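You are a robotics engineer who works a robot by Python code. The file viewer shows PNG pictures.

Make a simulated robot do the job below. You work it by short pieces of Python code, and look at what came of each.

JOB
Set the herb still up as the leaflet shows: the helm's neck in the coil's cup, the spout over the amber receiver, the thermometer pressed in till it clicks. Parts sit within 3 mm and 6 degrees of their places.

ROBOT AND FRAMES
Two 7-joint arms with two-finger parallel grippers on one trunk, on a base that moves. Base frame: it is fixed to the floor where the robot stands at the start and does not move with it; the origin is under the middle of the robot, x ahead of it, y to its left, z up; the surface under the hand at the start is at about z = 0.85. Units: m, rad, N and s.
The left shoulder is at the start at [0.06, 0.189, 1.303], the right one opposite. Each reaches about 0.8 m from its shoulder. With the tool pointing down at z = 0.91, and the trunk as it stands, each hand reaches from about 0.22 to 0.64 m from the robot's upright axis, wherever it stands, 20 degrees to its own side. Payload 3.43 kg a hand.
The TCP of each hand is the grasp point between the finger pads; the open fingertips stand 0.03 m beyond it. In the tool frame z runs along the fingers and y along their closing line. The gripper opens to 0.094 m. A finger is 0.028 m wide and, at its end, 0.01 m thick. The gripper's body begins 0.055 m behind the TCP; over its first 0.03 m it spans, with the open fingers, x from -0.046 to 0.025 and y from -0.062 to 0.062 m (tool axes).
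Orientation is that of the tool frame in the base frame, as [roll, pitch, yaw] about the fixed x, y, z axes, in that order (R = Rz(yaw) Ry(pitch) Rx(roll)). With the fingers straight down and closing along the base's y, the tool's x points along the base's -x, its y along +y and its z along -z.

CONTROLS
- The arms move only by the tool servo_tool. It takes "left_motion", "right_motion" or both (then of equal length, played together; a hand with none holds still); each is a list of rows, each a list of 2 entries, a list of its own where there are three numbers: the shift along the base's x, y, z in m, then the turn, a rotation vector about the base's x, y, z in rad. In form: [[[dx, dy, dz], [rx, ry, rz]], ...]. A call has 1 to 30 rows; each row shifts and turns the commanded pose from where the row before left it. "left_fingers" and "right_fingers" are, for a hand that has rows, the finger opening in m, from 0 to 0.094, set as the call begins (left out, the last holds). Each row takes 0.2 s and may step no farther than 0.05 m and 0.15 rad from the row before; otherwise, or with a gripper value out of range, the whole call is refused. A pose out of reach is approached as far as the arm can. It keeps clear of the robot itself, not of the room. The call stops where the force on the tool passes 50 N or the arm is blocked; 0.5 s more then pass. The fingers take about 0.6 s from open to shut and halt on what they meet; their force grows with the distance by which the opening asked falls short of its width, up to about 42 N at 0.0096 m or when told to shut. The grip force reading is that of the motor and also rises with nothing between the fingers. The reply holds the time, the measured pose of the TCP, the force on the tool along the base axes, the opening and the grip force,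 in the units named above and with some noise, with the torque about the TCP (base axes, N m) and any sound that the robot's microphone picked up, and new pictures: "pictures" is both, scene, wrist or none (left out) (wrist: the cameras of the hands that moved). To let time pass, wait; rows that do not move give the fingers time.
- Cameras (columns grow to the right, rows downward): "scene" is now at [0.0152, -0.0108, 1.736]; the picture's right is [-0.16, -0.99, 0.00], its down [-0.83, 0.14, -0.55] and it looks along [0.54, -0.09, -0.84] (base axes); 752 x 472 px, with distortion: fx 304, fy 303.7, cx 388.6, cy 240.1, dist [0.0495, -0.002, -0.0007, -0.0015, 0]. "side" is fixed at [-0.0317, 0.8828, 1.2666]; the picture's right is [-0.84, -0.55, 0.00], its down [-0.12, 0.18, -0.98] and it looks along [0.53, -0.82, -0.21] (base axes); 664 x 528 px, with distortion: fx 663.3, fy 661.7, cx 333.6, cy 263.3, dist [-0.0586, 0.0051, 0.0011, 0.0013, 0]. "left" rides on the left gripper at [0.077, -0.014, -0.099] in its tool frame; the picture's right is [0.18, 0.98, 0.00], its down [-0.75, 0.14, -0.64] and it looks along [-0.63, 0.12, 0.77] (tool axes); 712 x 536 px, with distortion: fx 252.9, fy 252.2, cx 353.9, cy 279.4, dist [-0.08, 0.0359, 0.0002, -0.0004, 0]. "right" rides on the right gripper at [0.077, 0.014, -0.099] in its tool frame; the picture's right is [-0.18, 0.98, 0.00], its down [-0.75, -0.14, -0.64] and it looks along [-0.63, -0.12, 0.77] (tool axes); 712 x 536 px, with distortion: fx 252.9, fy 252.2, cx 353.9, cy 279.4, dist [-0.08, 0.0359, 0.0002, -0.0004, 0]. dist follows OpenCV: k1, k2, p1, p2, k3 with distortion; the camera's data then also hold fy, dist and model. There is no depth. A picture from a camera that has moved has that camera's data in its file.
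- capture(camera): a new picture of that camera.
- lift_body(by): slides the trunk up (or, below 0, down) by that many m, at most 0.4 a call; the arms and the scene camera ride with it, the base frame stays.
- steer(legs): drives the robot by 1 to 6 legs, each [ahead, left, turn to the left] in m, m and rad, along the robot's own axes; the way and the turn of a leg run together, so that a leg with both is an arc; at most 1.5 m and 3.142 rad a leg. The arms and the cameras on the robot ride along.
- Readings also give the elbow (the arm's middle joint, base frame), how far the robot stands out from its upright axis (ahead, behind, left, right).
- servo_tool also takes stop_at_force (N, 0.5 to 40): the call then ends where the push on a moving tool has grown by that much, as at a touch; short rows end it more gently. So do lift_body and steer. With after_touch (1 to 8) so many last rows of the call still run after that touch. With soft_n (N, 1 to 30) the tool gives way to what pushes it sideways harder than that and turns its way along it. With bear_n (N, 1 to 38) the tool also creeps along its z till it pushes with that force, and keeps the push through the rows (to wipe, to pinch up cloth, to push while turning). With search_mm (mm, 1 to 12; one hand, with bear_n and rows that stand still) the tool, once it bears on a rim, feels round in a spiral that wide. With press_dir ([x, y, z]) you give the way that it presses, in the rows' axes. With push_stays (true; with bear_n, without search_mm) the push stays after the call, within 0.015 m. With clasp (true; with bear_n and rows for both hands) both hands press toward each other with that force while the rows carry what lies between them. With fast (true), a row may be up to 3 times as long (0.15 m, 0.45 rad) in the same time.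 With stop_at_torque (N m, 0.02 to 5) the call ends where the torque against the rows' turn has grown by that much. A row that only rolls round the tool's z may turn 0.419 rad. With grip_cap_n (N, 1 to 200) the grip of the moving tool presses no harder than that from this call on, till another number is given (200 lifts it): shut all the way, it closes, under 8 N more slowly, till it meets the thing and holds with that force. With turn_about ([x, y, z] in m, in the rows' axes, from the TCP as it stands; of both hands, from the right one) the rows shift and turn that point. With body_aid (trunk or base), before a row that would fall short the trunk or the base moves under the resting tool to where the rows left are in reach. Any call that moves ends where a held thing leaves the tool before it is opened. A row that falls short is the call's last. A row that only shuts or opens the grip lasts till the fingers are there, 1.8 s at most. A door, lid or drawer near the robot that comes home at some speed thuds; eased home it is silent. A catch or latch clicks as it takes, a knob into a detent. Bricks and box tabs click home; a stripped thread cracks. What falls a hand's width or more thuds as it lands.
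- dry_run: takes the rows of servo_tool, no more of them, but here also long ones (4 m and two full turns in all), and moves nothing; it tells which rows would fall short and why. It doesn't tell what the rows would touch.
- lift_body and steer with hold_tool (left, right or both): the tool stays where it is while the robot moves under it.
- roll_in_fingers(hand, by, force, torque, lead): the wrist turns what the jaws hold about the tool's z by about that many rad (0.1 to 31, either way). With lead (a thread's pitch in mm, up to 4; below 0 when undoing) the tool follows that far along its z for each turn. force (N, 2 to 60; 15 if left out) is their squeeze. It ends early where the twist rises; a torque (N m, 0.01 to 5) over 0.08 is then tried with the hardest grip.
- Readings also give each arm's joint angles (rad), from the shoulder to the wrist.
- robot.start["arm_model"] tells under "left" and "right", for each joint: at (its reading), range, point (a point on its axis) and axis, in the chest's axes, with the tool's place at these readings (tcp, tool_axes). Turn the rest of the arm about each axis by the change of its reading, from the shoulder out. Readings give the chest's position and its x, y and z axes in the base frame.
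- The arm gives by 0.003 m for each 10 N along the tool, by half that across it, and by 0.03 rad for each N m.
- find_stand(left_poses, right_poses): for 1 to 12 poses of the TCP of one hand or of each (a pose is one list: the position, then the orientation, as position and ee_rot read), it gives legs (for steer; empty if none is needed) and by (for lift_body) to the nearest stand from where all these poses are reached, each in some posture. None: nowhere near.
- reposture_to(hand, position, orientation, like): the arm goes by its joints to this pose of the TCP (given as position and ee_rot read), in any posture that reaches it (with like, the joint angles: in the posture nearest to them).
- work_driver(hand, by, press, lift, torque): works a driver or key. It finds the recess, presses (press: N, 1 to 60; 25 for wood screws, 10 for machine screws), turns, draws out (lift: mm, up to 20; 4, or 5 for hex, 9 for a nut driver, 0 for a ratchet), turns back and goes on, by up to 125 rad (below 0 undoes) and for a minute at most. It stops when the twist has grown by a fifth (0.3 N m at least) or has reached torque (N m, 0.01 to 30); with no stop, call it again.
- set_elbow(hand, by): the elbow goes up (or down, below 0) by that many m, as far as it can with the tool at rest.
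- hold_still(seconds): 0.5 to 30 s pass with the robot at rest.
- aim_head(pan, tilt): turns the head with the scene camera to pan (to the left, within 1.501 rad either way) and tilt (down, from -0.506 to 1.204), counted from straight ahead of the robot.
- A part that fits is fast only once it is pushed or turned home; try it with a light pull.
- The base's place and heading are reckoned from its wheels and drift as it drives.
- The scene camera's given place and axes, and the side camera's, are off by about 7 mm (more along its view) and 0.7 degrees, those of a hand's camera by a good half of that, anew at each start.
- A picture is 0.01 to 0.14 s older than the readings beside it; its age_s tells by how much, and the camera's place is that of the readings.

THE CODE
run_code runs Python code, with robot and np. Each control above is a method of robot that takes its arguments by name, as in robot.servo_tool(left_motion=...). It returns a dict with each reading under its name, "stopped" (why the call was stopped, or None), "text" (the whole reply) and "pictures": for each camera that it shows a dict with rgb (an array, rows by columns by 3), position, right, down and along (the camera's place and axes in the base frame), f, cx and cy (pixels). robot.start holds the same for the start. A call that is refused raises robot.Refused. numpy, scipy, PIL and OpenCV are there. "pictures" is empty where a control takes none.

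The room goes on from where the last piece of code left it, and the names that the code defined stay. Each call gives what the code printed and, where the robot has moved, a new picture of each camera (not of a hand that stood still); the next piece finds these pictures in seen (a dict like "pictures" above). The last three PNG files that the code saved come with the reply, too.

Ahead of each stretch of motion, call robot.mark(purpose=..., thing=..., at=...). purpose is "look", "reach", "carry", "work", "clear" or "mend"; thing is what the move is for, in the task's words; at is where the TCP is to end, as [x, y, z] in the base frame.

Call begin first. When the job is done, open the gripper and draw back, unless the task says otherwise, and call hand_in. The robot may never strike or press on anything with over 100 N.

Request:
begin()

```text
The code runs in /workdir/runs/start0.
t: 0.0
left_position: [0.33, 0.4238, 1.155]
left_ee_rot: [-3.142, -0.002, -3.141]
left_ft_force: [0.3, -0.2, 0.5]
left_torque: [-0.02, 0.01, -0.02]
left_gripper_width: 0.0939
left_finger_force: 0.1
left_joint angles: [0.716, 0.29, 0.372, 1.852, 0.0, 0.627, -0.716]
left_elbow: [0.1897, 0.2985, 1.5586]
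right_position: [0.3114, -0.1591, 1.1308]
right_ee_rot: [-3.14, 0.001, 3.14]
right_ft_force: [-0.6, -0.2, -0.6]
right_torque: [0.0, 0.0, -0.01]
right_gripper_width: 0.094
right_finger_force: 0.1
right_joint angles: [-0.113, 0.014, 0.574, 2.173, 0.0, 0.382, 0.113]
right_elbow: [0.1791, -0.1743, 1.5742]
trunk travel left (down, up): [-0.875, 0.115]
robot x, y, heading: [-0.0015, -0.0006, 0.002]
stands out: [0.386, 0.23, 0.486, 0.26]
chest position: [0.0004, 0.0022, 1.3029]
chest axes: [[1.0, 0.0, -0.001], [0.0, 1.0, -0.0007], [0.001, 0.0007, 1.0]]
head pan, tilt: [-0.164, 0.993]
at 0 s; pictures: scene, right, left, side
```

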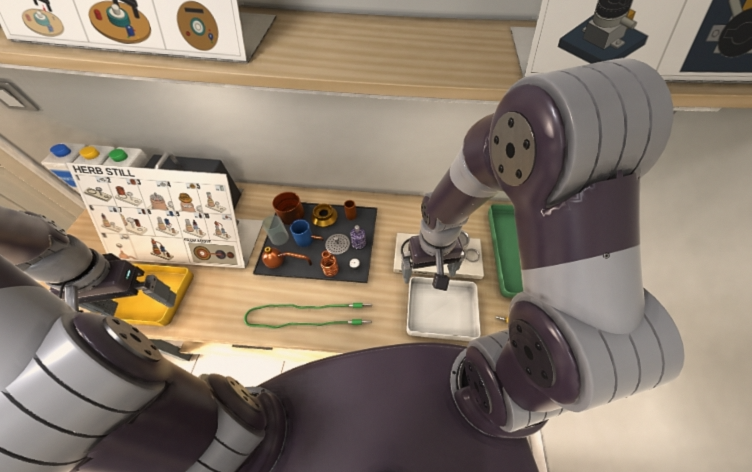

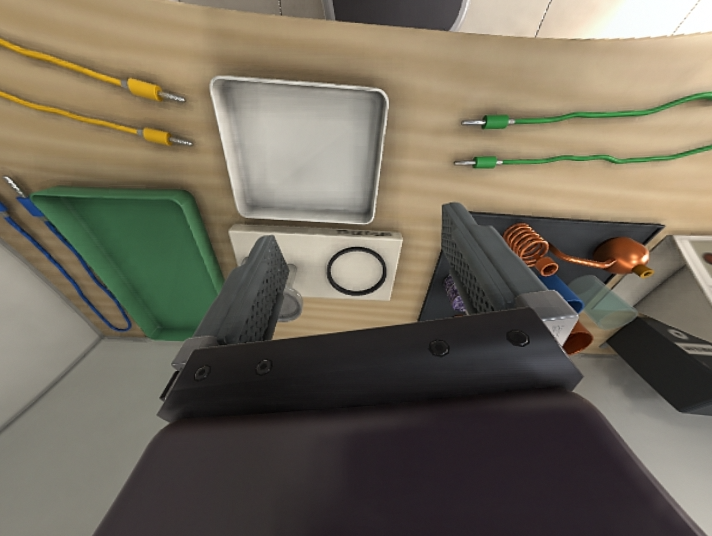

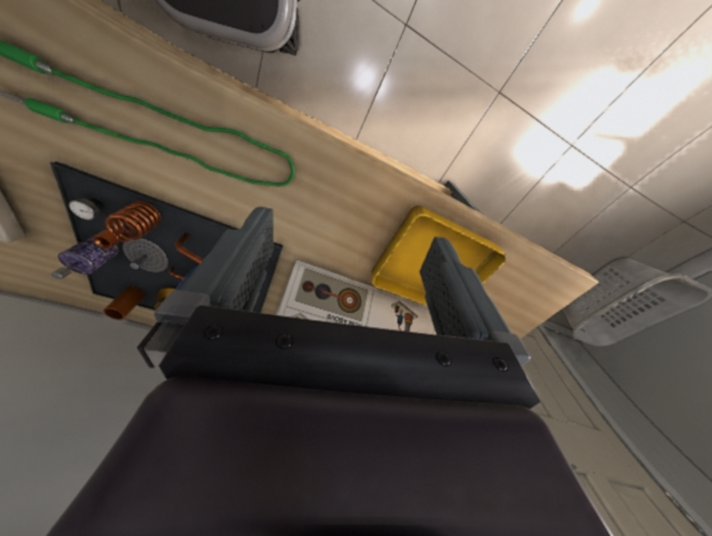

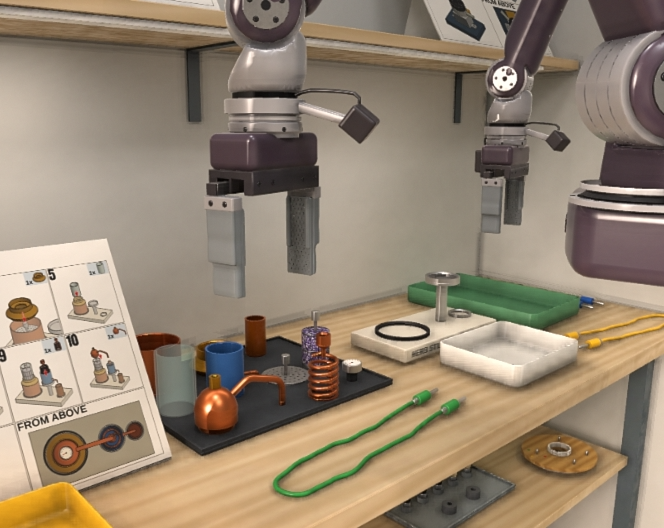

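```python
from PIL import Image
import cv2, os
print(os.getcwd())
print(robot.start.keys())
P=robot.start['pictures']
for k,v in P.items():
    print(k,{a:(b if a!='rgb' else b.shape) for a,b in v.items()})
def crop(pic,box,s,name):
    im=Image.fromarray(pic['rgb'] if isinstance(pic,dict) else pic).crop(box)
    im=im.resize((int(im.width*s),int(im.height*s)),Image.BICUBIC); im.save(name)
crop(P['scene'],(60,150,260,280),6,'a.png')
crop(P['scene'],(240,175,500,300),5,'b.png')
crop(P['side'],(0,230,200,500),4,'c.png')
print(robot.start['arm_model'])
```

```text
/workdir/runs/start0
dict_keys(['stopped', 'text', 't', 'left_position', 'left_ee_rot', 'left_ft_force', 'left_torque', 'left_gripper_width', 'left_finger_force', 'left_joint angles', 'left_elbow', 'right_position', 'right_ee_rot', 'right_ft_force', 'right_torque', 'right_gripper_width', 'right_finger_force', 'right_joint angles', 'right_elbow', 'trunk travel left (down, up)', 'robot x, y, heading', 'stands out', 'chest position', 'chest axes', 'head pan, tilt', 'pictures', 'arm_model'])
scene {'position': array([ 0.0152, -0.0108,  1.736 ]), 'right': array([-1.626e-01, -9.867e-01,  9.000e-04]), 'down': array([-0.8268,  0.1358, -0.5459]), 'along': array([ 0.5385, -0.0895, -0.8379]), 'f': 304.0, 'cx': 388.6, 'cy': 240.1, 'fy': 303.7, 'dist': array([ 0.0495, -0.002 , -0.0007, -0.0015,  0.    ]), 'model': 'radial', 'age_s': 0.025, 'rgb': (472, 752, 3)}
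right {'position': array([ 0.2319, -0.145 ,  1.231 ]), 'right': array([ 0.1833,  0.983 , -0.001 ]), 'down': array([ 0.7539, -0.14  ,  0.6418]), 'along': array([ 0.6308, -0.1184, -0.7669]), 'f': 252.9, 'cx': 353.9, 'cy': 279.4, 'fy': 252.2, 'dist': array([-0.08  ,  0.0359,  0.0002, -0.0004,  0.    ]), 'model': 'radial', 'age_s': 0.018, 'rgb': (536, 712, 3)}
left {'position': array([0.2532, 0.4098, 1.2537]), 'right': array([-1.851e-01,  9.827e-01, -7.000e-04]), 'down': array([0.7551, 0.1427, 0.6399]), 'along': array([ 0.6289,  0.1179, -0.7685]), 'f': 252.9, 'cx': 353.9, 'cy': 279.4, 'fy': 252.2, 'dist': array([-0.08  ,  0.0359,  0.0002, -0.0004,  0.    ]), 'model': 'radial', 'age_s': 0.041, 'rgb': (536, 712, 3)}
side {'position': array([-0.0317,  0.8828,  1.2666]), 'right': array([-0.8368, -0.5475,  0.    ]), 'down': array([-0.1174,  0.1795, -0.9767]), 'along': array([ 0.5347, -0.8173, -0.2145]), 'f': 663.3, 'cx': 333.6, 'cy': 263.3, 'fy': 661.7, 'dist': array([-0.0586,  0.0051,  0.0011,  0.0013,  0.    ]), 'model': 'radial', 'age_s': 0.108, 'rgb': (528, 664, 3)}
{'left': {'at': [0.71646, 0.29025, 0.37263, 1.85145, 0.0, 0.62727, -0.71646], 'range': [[-2.25147, 2.25147], [-0.31416, 2.70526], [-0.45379, 1.65806], [0.03491, 2.56563], [-2.86234, 2.86234], [-2.00713, 0.95993], [-3.00197, 3.00197]], 'point': [[0.0589, 0.1879, -0.0994], [0.0588, 0.1879, 0.0006], [0.0929, 0.2176, 0.1528], [0.1871, 0.2996, 0.2567], [0.2466, 0.3514, 0.2071], [0.3282, 0.4225, 0.0583], [0.3282, 0.4225, -0.0117]], 'axis': [[-0.001, -0.0007, 1.0], [-0.6567, 0.7542, -0.0001], [-0.6567, 0.7542, -0.0001], [-0.6567, 0.7542, -0.0001], [-0.4435, -0.3861, 0.8089], [-0.6566, 0.7542, 0.0], [-0.0009, -0.0007, 1.0]], 'slides': [False, False, False, False, False, False, False], 'tcp': [0.3283, 0.4226, -0.1467], 'tool_axes':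 [[-1.0, 0.0, -0.0009], [0.0, 1.0, 0.0007], [0.0009, 0.0007, -1.0]]}, 'right': {'at': [-0.11397, 0.01361, 0.57386, 2.17259, -0.00052, 0.38153, 0.11432], 'range': [[-2.25147, 2.25147], [-0.31416, 2.70526], [-0.45379, 1.65806], [0.03491, 2.56563], [-2.86234, 2.86234], [-2.00713, 0.95993], [-3.00197, 3.00197]], 'point': [[0.0589, -0.1897, -0.0997], [0.0588, -0.1898, 0.0003], [0.0608, -0.1897, 0.1591], [0.1768, -0.1765, 0.2721], [0.2408, -0.1691, 0.2048], [0.309, -0.1612, 0.0341], [0.3091, -0.1611, -0.0359]], 'axis': [[0.001, 0.0007, -1.0], [-0.1137, 0.9935, 0.0006], [-0.1137, 0.9935, 0.0006], [-0.1137, 0.9935, 0.0006], [0.3709, 0.043, -0.9277], [-0.1141, 0.9935, 0.0005], [0.0011, 0.0006, -1.0]], 'slides': [False, False, False, False, False, False, False], 'tcp': [0.3093, -0.161, -0.1709], 'tool_axes': [[-1.0, -0.0001, -0.0011], [-0.0001, 1.0, 0.0006], [0.0011, 0.0006, -1.0]]}}
at 0 s; pictures: a.png, b.png, c.png
```

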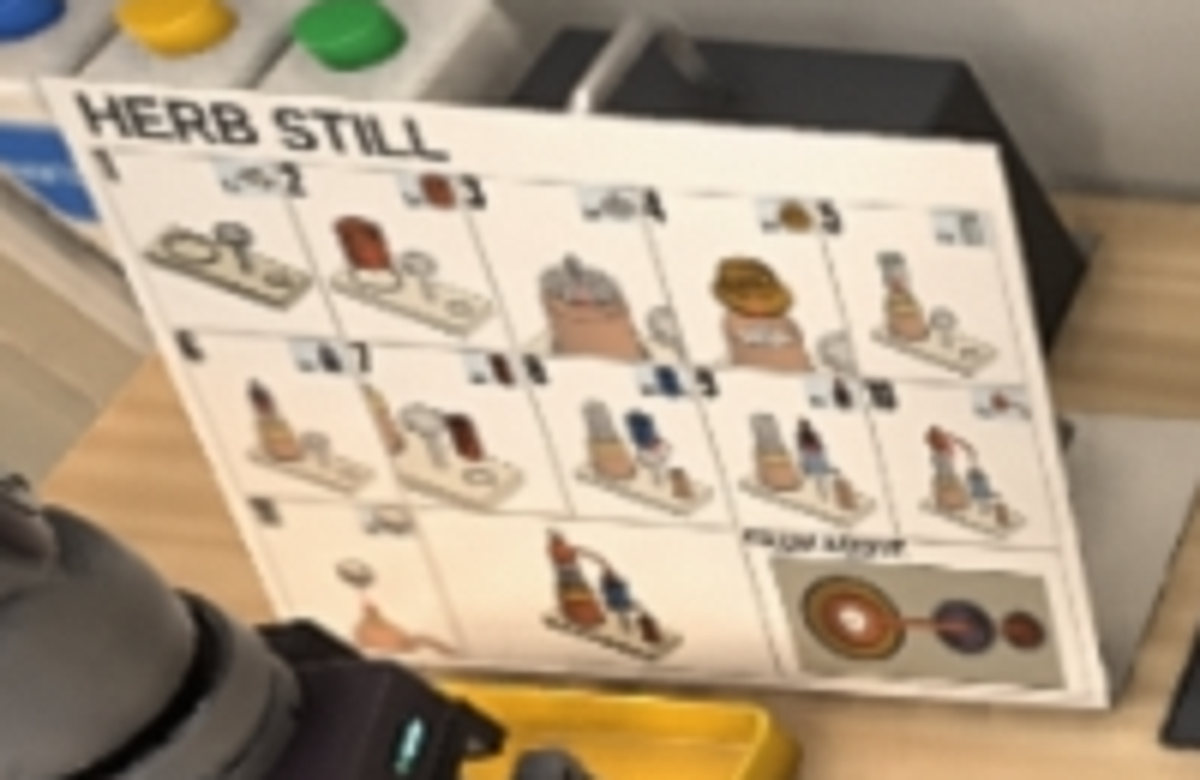

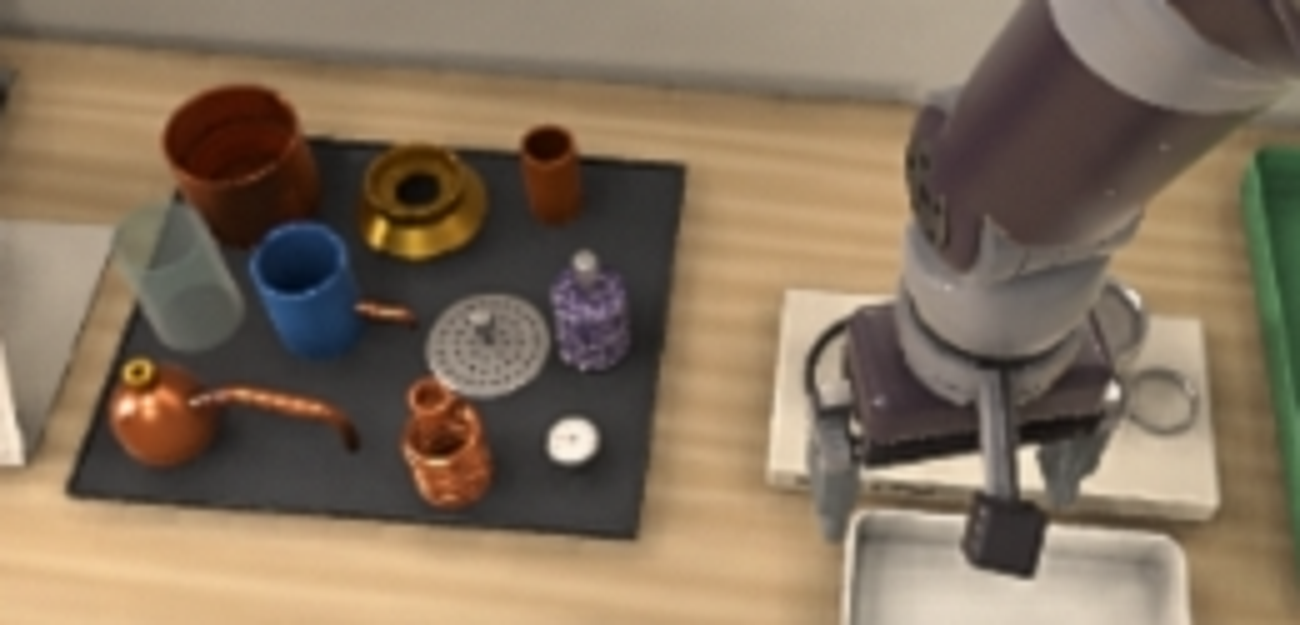

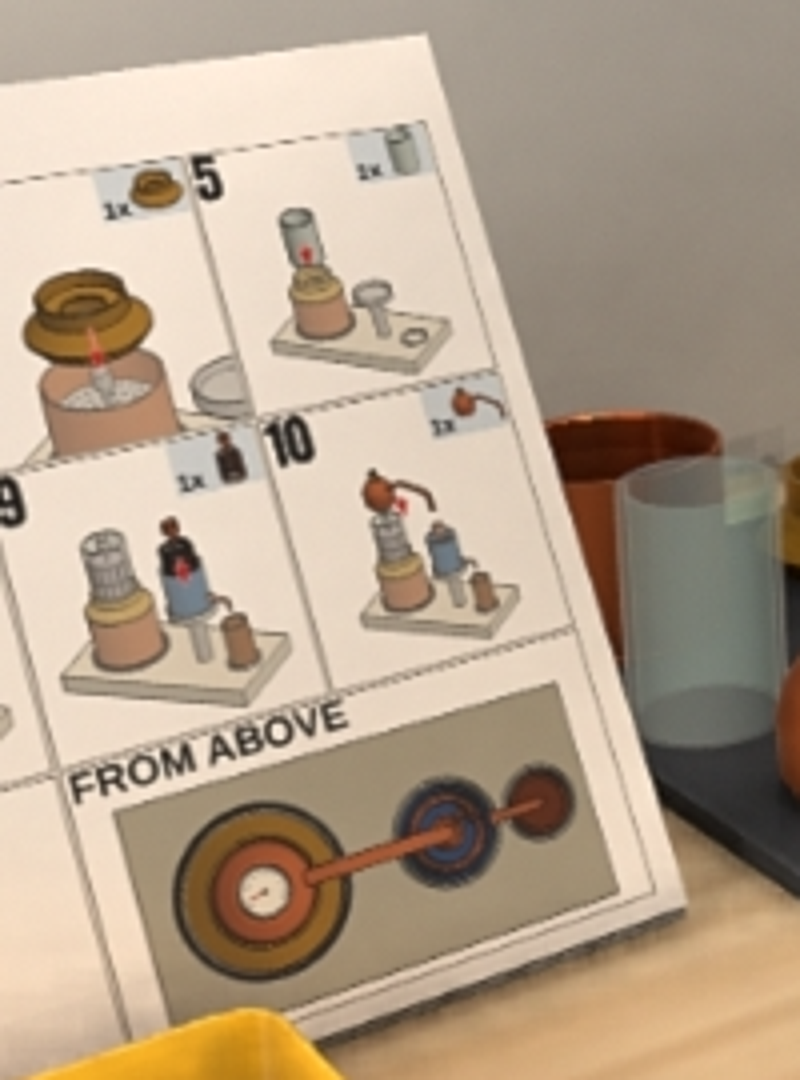

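```python
def avg(cam,n=6):
    acc=None
    for i in range(n):
        r=robot.capture(camera=cam); p=r['pictures'][cam]
        acc=p['rgb'].astype(float) if acc is None else acc+p['rgb']
    p=dict(p); p['rgb']=(acc/n).round().astype(np.uint8); return p
S0=avg('scene'); D0=avg('side'); R0=avg('right'); L0=avg('left')
def crop(pic,box,s,name,grid=0,gamma=1.0):
    a=pic['rgb'] if isinstance(pic,dict) else pic
    if gamma!=1.0: a=(255*(a/255.)**gamma).astype(np.uint8)
    im=Image.fromarray(a).crop(box)
    im=im.resize((int(im.width*s),int(im.height*s)),Image.LANCZOS)
    if grid:
        from PIL import ImageDraw
        d=ImageDraw.Draw(im)
        for x in range((box[0]//grid+1)*grid,box[2],grid):
            X=(x-box[0]+0.5)*s; d.line([(X,0),(X,8)],fill=(255,255,0)); d.text((X+2,8),str(x),fill=(255,255,0))
        for y in range((box[1]//grid+1)*grid,box[3],grid):
            Y=(y-box[1]+0.5)*s; d.line([(0,Y),(8,Y)],fill=(255,255,0)); d.text((10,Y-5),str(y),fill=(255,255,0))
    im.save(name); return im
crop(D0,(120,290,400,460),5,'a.png',grid=20)
crop(D0,(340,255,540,385),6,'b.png',grid=20)
crop(R0,(420,190,712,380),4,'c.png',grid=20)
```

```text
at 0 s; pictures: a.png, b.png, c.png
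```

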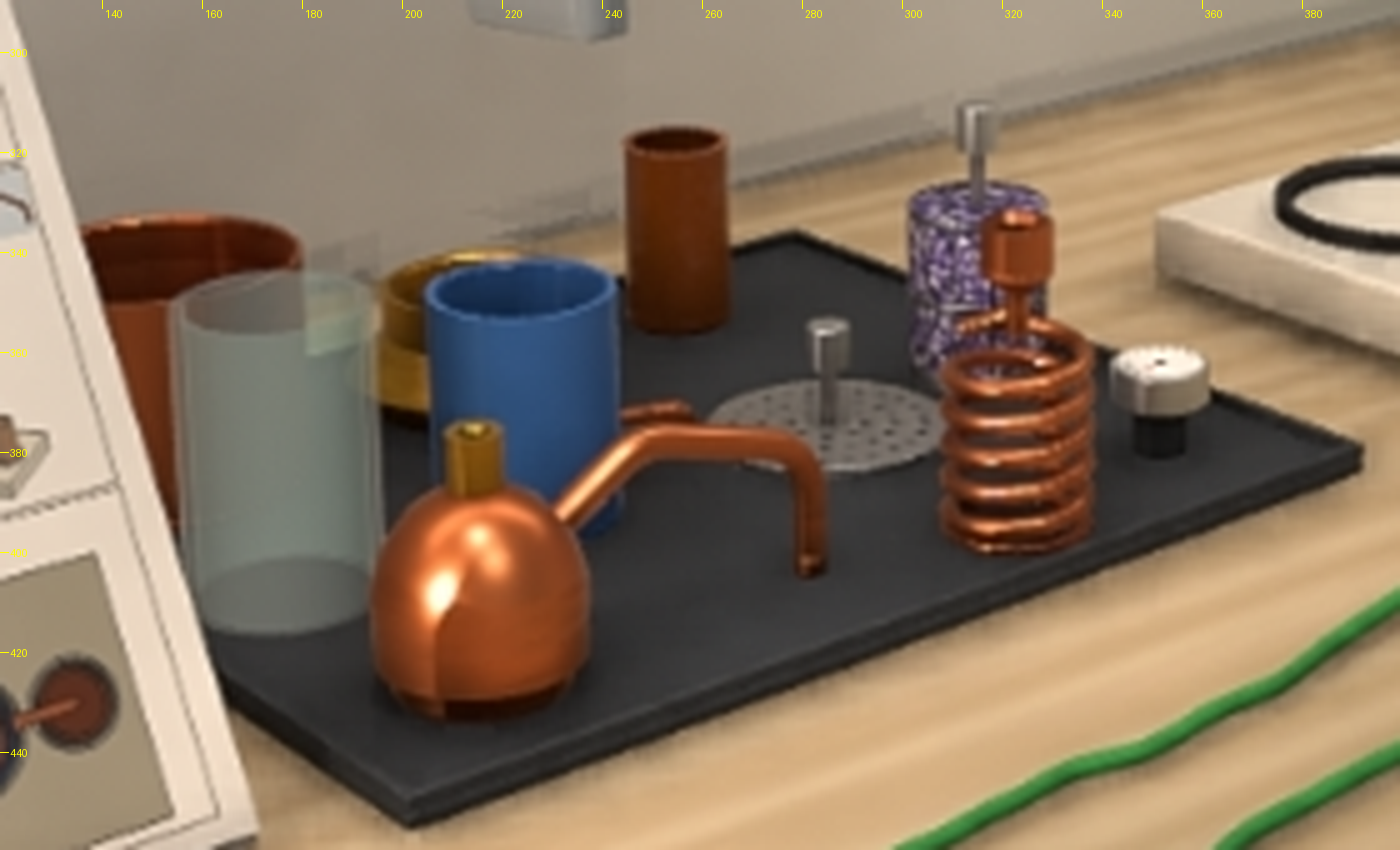

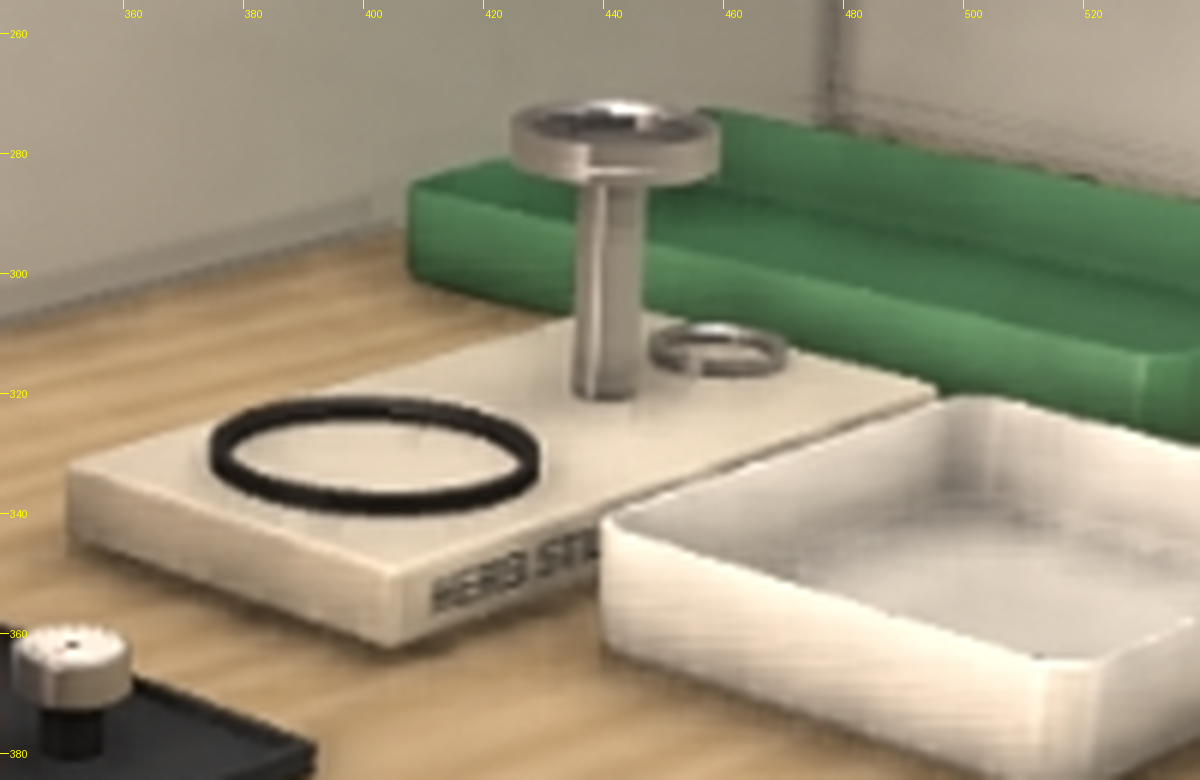

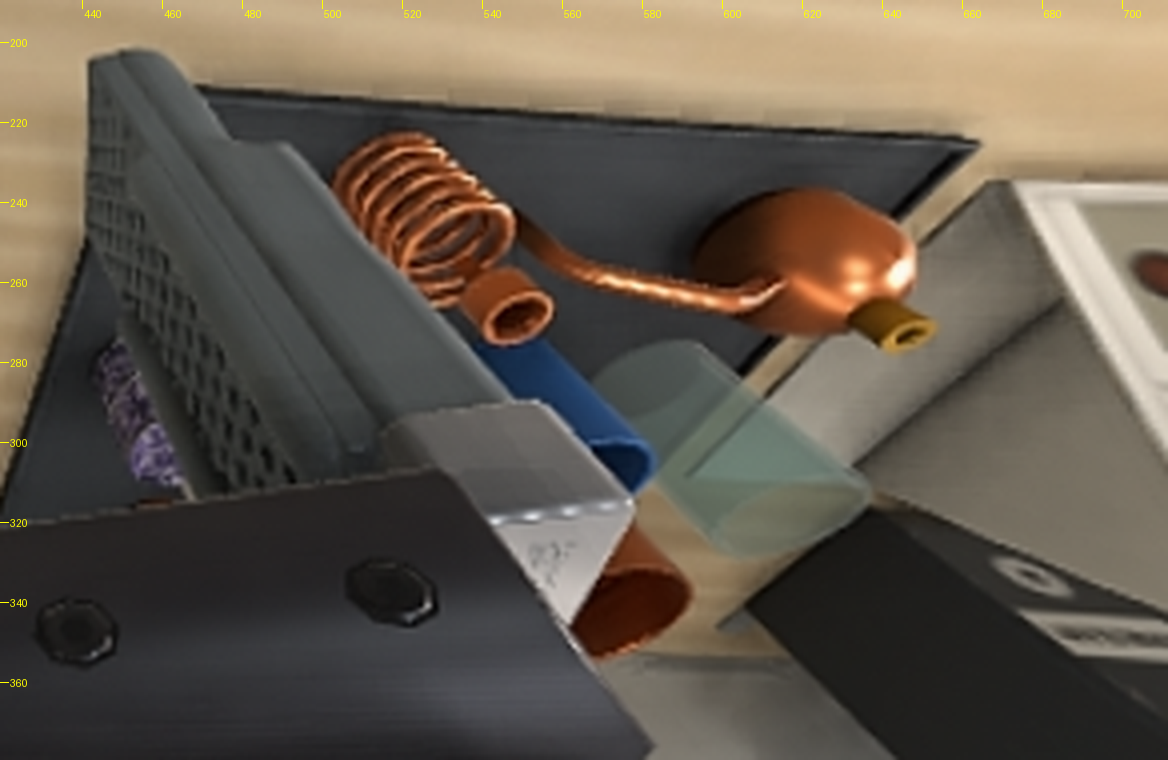

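```python
# rectify the leaflet from the scene picture
def undist(p,uv):
    K=np.array([[p['f'],0,p['cx']],[0,p['fy'],p['cy']],[0,0,1]])
    return cv2.undistortPointsIter(np.array(uv,float).reshape(-1,1,2),K,p['dist'],None,None,(3,50,1e-10)).reshape(-1,2)
def Rc(p): 
    R=np.array([p['right'],p['down'],p['along']]).T
    U,_,V=np.linalg.svd(R); return U@V
def ray(p,uv):
    n=undist(p,uv); d=np.c_[n,np.ones(len(n))]@Rc(p).T
    d=d/np.linalg.norm(d,axis=1)[:,None]
    return d[0] if np.ndim(uv)==1 else d
def proj(p,X):
    X=np.atleast_2d(np.array(X,float)); c=(X-p['position'])@Rc(p)
    x=c[:,0]/c[:,2]; y=c[:,1]/c[:,2]; k1,k2,p1,p2,k3=p['dist']; r2=x*x+y*y
    g=1+k1*r2+k2*r2**2+k3*r2**3
    xd=x*g+2*p1*x*y+p2*(r2+2*x*x); yd=y*g+p1*(r2+2*y*y)+2*p2*x*y
    return np.c_[p['f']*xd+p['cx'],p['fy']*yd+p['cy']]
def onz(p,uv,z):
    d=ray(p,uv); return p['position']+d*((z-p['position'][2])/d[...,2])[...,None] if np.ndim(uv)>1 else p['position']+d*(z-p['position'][2])/d[2]
def tri(obs):
    A=np.zeros((3,3));b=np.zeros(3)
    for p,uv in obs:
        d=ray(p,uv);M=np.eye(3)-np.outer(d,d);A+=M;b+=M@p['position']
    X=np.linalg.solve(A,b)
    return X,[np.round(proj(p,X)[0]-uv,1) for p,uv in obs]
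crop(S0,(65,160,175,265),10,'a.png')
crop(S0,(150,165,255,275),10,'b.png')
crop(L0,(30,140,290,340),5,'c.png',grid=20,gamma=0.7)
```

```text
at 0 s; pictures: a.png, b.png, c.png
```

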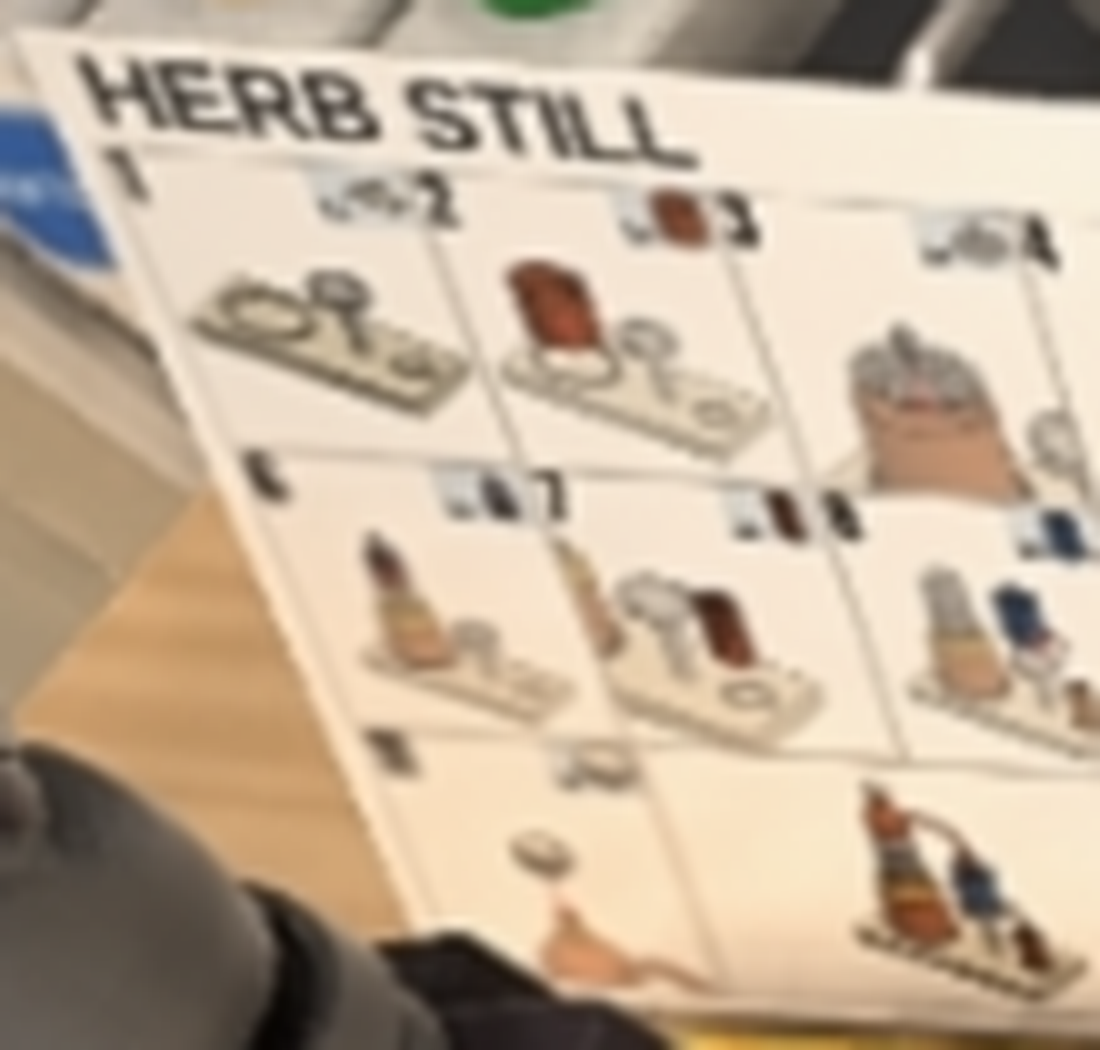

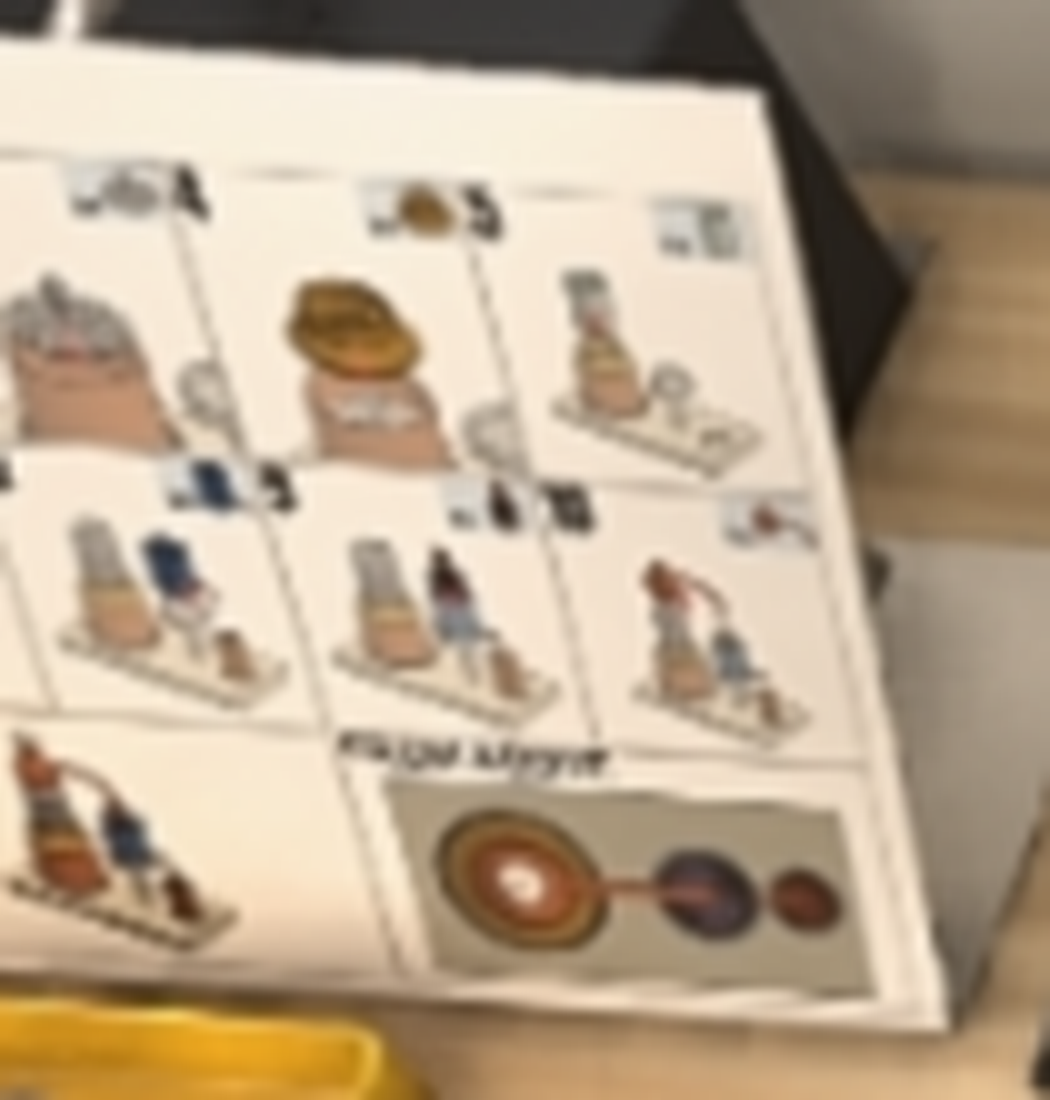

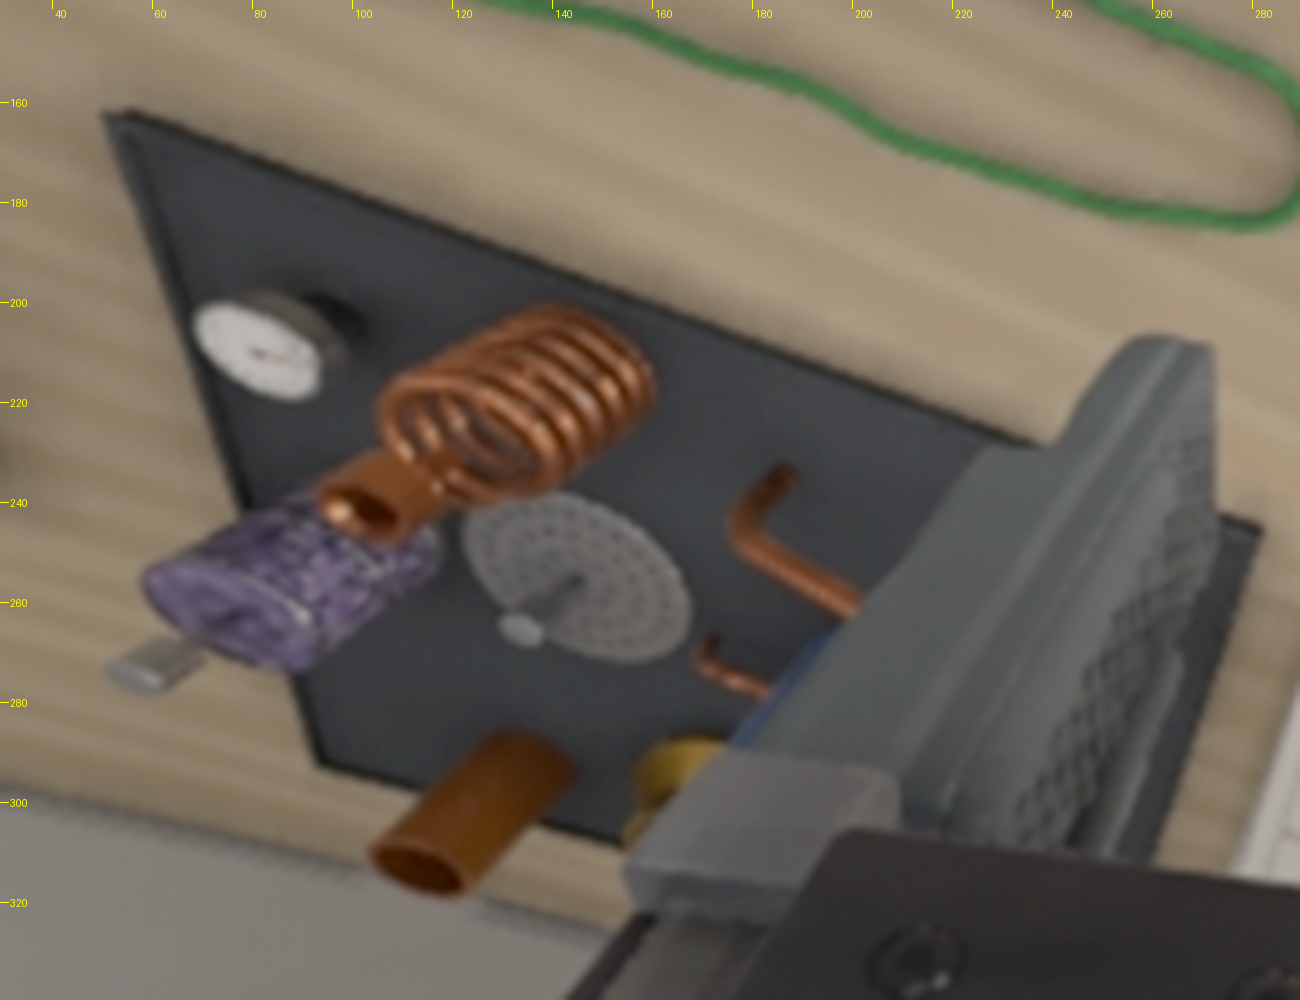

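```python
crop(S0,(245,180,385,290),9,'a.png',grid=10)
crop(S0,(385,220,495,345),9,'b.png',grid=10)
crop(R0,(200,60,420,335),4.5,'c.png',grid=20)
```

```text
at 0 s; pictures: a.png, b.png, c.png
```

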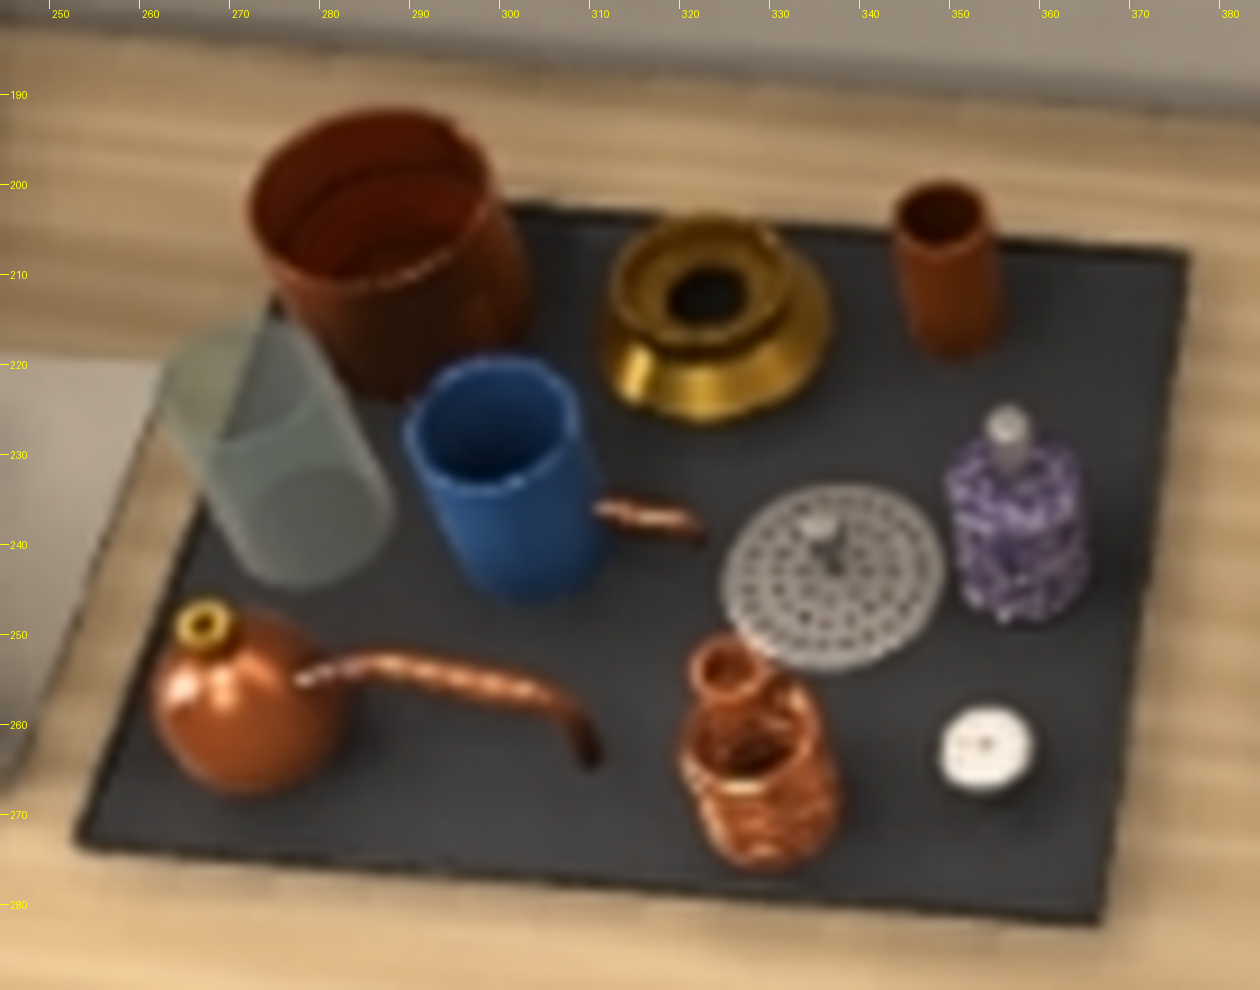

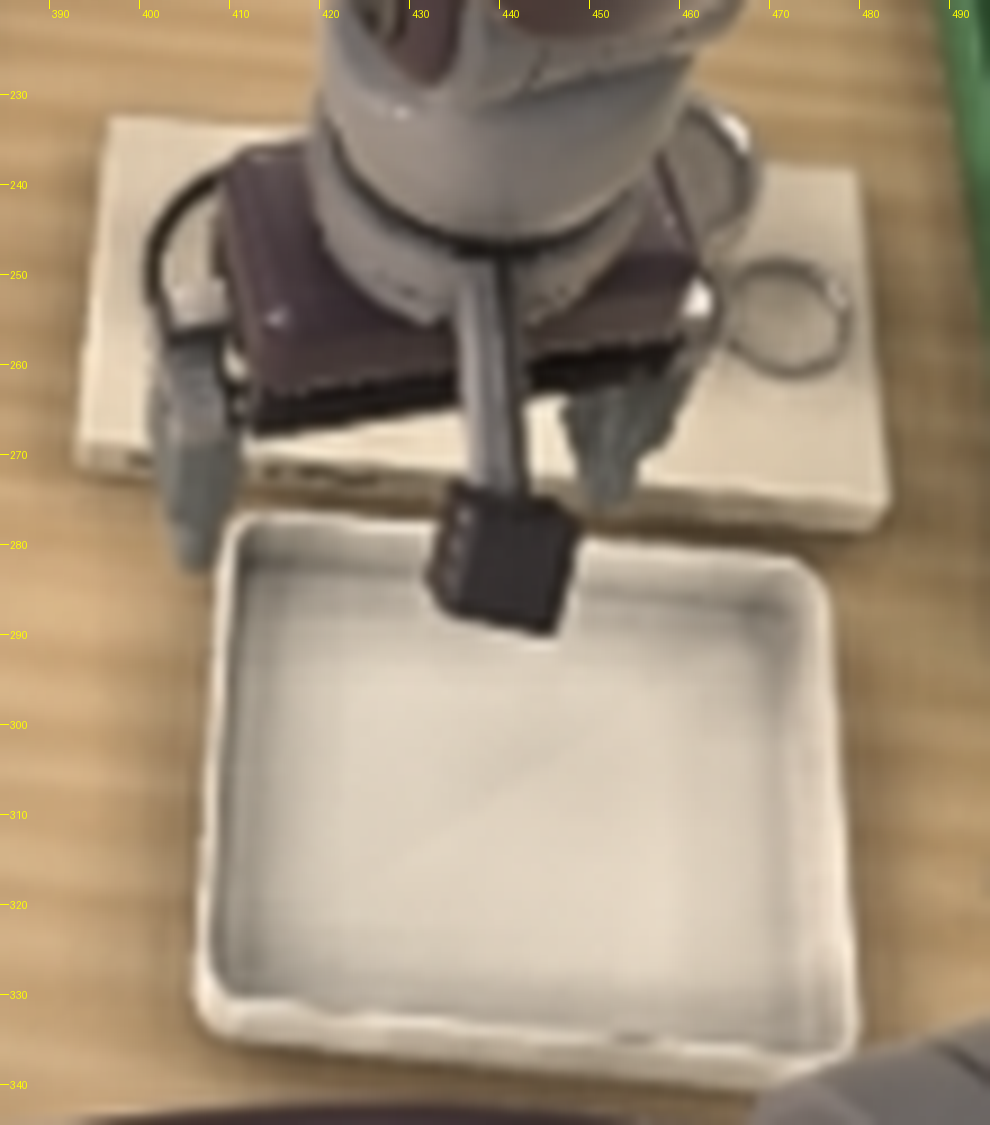

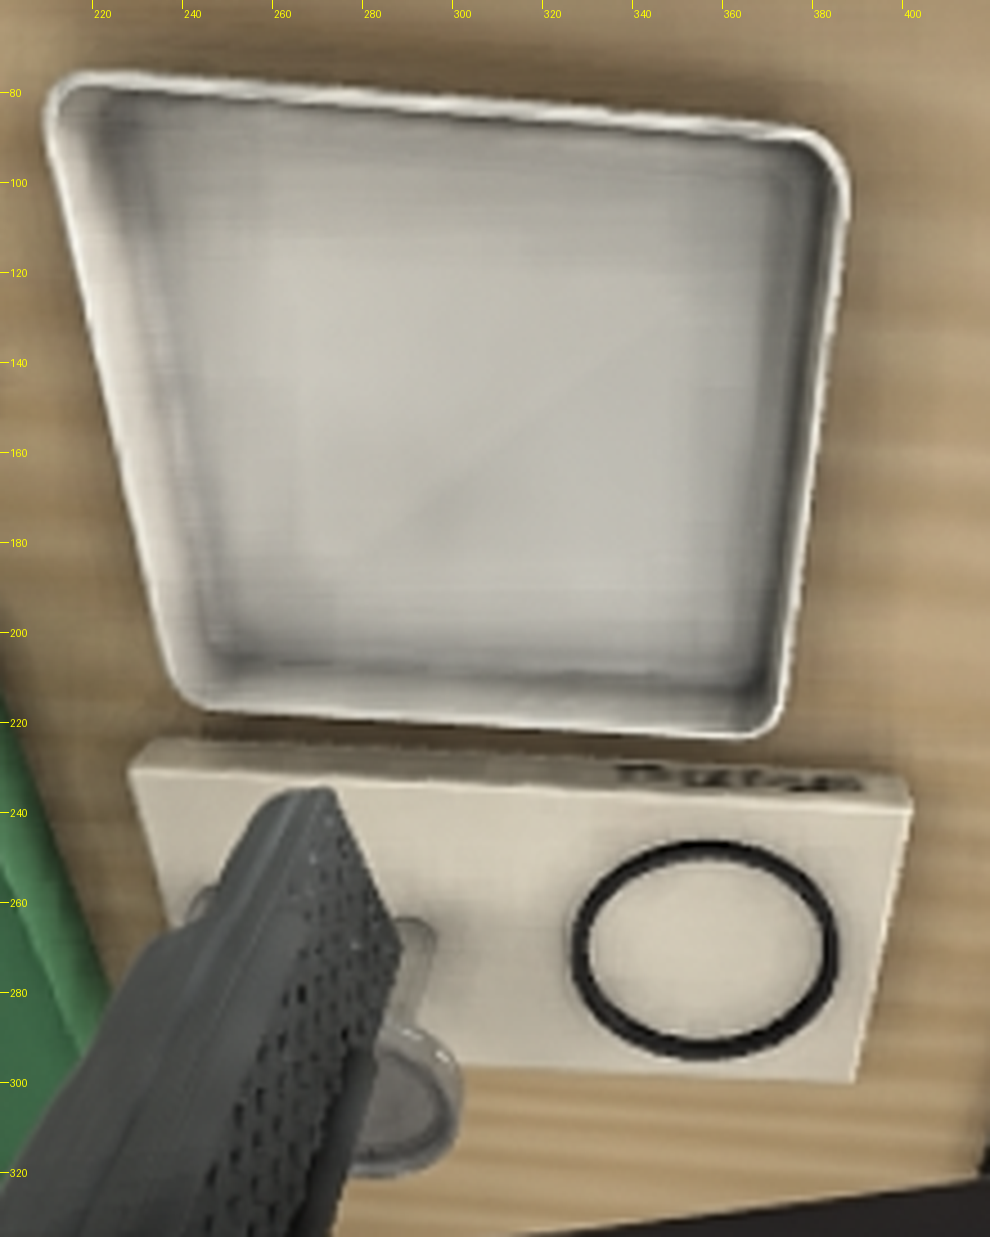

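```python
from scipy.optimize import least_squares
from scipy.spatial.transform import Rotation as Rot
def px(box,s,X,Y): return np.array([box[0]+X/s-0.5,box[1]+Y/s-0.5])
OBS=[]  # (picname, point, uv, sigma)
def add(pn,box,s,d,sig=0.5):
    for k,v in d.items(): OBS.append((pn,k,px(box,s,*v),sig))
add('S0',(245,180),9,dict(mFL=(74,840),mFR=(1103,918),mBR=(1190,253),thermo=(986,746),sieve=(818,525),basket=(1008,425),helm=(203,623),cup=(727,667),recv=(941,213),blue=(493,424),glass=(237,380),neck=(590,760)))
add('D0',(120,290),5,dict(mFL=(412,800),mFR=(1362,447),mBR=(795,232),thermo=(1160,362),sieve=(829,324),basket=(977,106),helm=(474,429),cup=(1018,218),recv=(676,139),blue=(521,288),glass=(273,303),neck=(810,570)))
add('L0',(30,140),5,dict(mFR=(103,115),mBR=(316,767),mFL=(1262,527),thermo=(258,351),sieve=(521,630),basket=(132,676),cup=(358,512),recv=(417,870),neck=(785,473)))
add('R0',(420,190),4,dict(mFL=(978,143),helm=(908,333),cup=(518,316)))
add('D0',(340,255),6,dict(bBL=(68,466),bFL=(393,571),bFR=(938,388),ring=(375,450),stand=(615,123),sring=(719,343)))
add('S0',(385,220),9,dict(bBL=(108,118),bFL=(78,440),bFR=(891,497),sring=(787,318)))
add('R0',(200,60),4.5,dict(bFL=(912,811),bBL=(855,1082),bFR=(129,769),ring=(705,955)))
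PICS=dict(S0=(S0,'scene'),D0=(D0,'side'),L0=(L0,'left'),R0=(R0,'right'))
CAMS=['scene','side','left','right']
CAL={c:np.zeros(6) for c in CAMS}
def corr(p,cam,x=None):
    x=CAL[cam] if x is None else x
    R=Rc(p); q=dict(p); q['position']=p['position']+R@x[:3]
    R2=R@Rot.from_rotvec(x[3:]).as_matrix()
    q['right'],q['down'],q['along']=R2.T; return q
KNOWN={}
def bundle(verbose=True,extra=None):
    names=sorted({o[1] for o in OBS})
    X0=[]
    for n in names:
        ob=[(PICS[o[0]][0],o[2]) for o in OBS if o[1]==n]
        X0.append(KNOWN[n][0] if n in KNOWN else tri(ob)[0])
    def f(x):
        cal={c:x[6*i:6*i+6] for i,c in enumerate(CAMS)}
        pts=dict(zip(names,x[24:].reshape(-1,3)))
        cp={k:corr(v[0],v[1],cal[v[1]]) for k,v in PICS.items()}
        r=[(proj(cp[o[0]],pts[o[1]])[0]-o[2])/o[3] for o in OBS]
        for c in CAMS:
            s=1 if c in('scene','side') else 0.6
            r.append(cal[c]/(s*np.array([.004,.004,.007,.007,.007,.007])))
        for n,(X,sg) in KNOWN.items():
            if n in pts: r.append((pts[n]-X)/sg)
        if extra: r.append(extra(pts,cal))
        return np.concatenate(r)
    s=least_squares(f,np.r_[np.zeros(24),np.ravel(X0)],x_scale=0.005,loss='soft_l1',f_scale=2)
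    for i,c in enumerate(CAMS): CAL[c]=s.x[6*i:6*i+6]
    pts=dict(zip(names,s.x[24:].reshape(-1,3)))
    C=np.linalg.inv(s.jac.T@s.jac); sd=np.sqrt(np.diag(C))
    if verbose:
        for i,c in enumerate(CAMS): print(c,np.round(CAL[c][:3]*1e3,1),np.round(np.degrees(CAL[c][3:]),2))
        for i,n in enumerate(names): print(n,np.round(pts[n],4),np.round(sd[24+3*i:27+3*i]*1e3,1),[(o[0],np.round(s.fun[2*j:2*j+2]*o[3],1).tolist()) for j,o in enumerate(OBS) if o[1]==n])
    return pts
def ex(p,cal):
    return np.array([p['mFL'][2]-p['mFR'][2],p['mFL'][2]-p['mBR'][2],p['bFL'][2]-p['bFR'][2],p['bFL'][2]-p['bBL'][2]])/0.0003
pts=bundle(extra=ex)
crop(D0,(190,150,340,310),7,'a.png',grid=10)
crop(D0,(465,140,545,245),10,'b.png',grid=10)
```

```text
scene [ 1.4  1.6 11.1] [-0.09  0.45 -0.16]
side [4.2 3.3 0.8] [ 0.49  0.34 -0.25]
left [ 1.9  0.7 -4.2] [0.16 0.06 0.05]
right [-0.3  2.2  1.6] [ 0.02 -0.14  0.16]
bBL [ 0.5867 -0.1427  0.8789] [3.8 2.8 3.7] [('D0', [-0.3, -0.3]), ('S0', [0.1, -0.1]), ('R0', [-0.1, -0.6])]
bFL [ 0.4554 -0.1091  0.8788] [3.1 2.5 3.7] [('D0', [-0.2, -0.0]), ('S0', [0.3, -0.4]), ('R0', [0.0, -0.4])]
bFR [ 0.3867 -0.3789  0.8788] [3.2 4.1 3.8] [('D0', [-0.1, -0.2]), ('S0', [-0.1, 0.4]), ('R0', [-0.0, 0.1])]
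basket [ 0.5776 -0.012   0.9527] [3.6 2.8 3.5] [('S0', [0.0, 0.2]), ('D0', [0.3, 0.1]), ('L0', [0.1, 0.4])]
blue [0.6232 0.1672 0.9305] [3.9 2.6 3.6] [('S0', [0.0, 0.0]), ('D0', [-0.0, -0.0])]
cup [0.4944 0.0881 0.9548] [3.  2.1 3.2] [('S0', [0.1, 0.2]), ('D0', [0.1, 0.1]), ('L0', [0.1, -0.3]), ('R0', [0.1, 0.6])]
glass [0.6429 0.2499 0.946 ] [4.1 2.6 3.5] [('S0', [0.2, 0.3]), ('D0', [-0.1, -0.1])]
helm [0.5538 0.2626 0.9312] [3.4 2.3 3.4] [('S0', [-0.0, 0.3]), ('D0', [0.1, 0.1]), ('R0', [0.0, 0.3])]
mBR [ 0.7202 -0.0939  0.8596] [4.6 3.3 3.8] [('S0', [0.0, -0.2]), ('D0', [0.0, 0.0]), ('L0', [0.0, -0.1])]
mFL [0.5191 0.3265 0.8595] [3.3 2.3 3.8] [('S0', [-0.1, 0.2]), ('D0', [0.1, 0.2]), ('L0', [-0.0, 0.8]), ('R0', [-0.1, -0.3])]
mFR [ 0.4332 -0.0196  0.8595] [3.  2.8 3.8] [('S0', [-0.7, -0.3]), ('D0', [-0.3, -0.0]), ('L0', [-0.3, -0.2])]
neck [0.5263 0.151  0.8567] [3.4 2.4 3.9] [('S0', [0.1, -0.5]), ('D0', [0.1, -0.1]), ('L0', [0.2, -0.2])]
recv [0.6993 0.0013 0.9247] [4.5 3.  3.8] [('S0', [0.3, 0.2]), ('D0', [0.1, -0.2]), ('L0', [0.3, 0.1])]
ring [ 0.5036 -0.1932  0.8845] [3.5 3.  3.8] [('D0', [0.3, 0.2]), ('R0', [0.1, 0.3])]
sieve [0.5873 0.0606 0.8948] [3.7 2.6 3.8] [('S0', [0.0, -0.1]), ('D0', [-0.1, -0.1]), ('L0', [0.0, -0.3])]
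sring [ 0.4593 -0.3638  0.886 ] [3.7 4.5 4.1] [('D0', [0.1, 0.1]), ('S0', [-0.1, -0.2])]
stand [0.3202 0.0563 1.0612] [38051242.1 88256336.4 21628751.3] [('D0', [0.0, -0.0])]
thermo [0.4908 0.011  0.8858] [3.3 2.7 3.7] [('S0', [-0.1, 0.1]), ('D0', [-0.0, 0.2]), ('L0', [-0.1, 0.1])]
at 0 s; pictures: a.png, b.png
```

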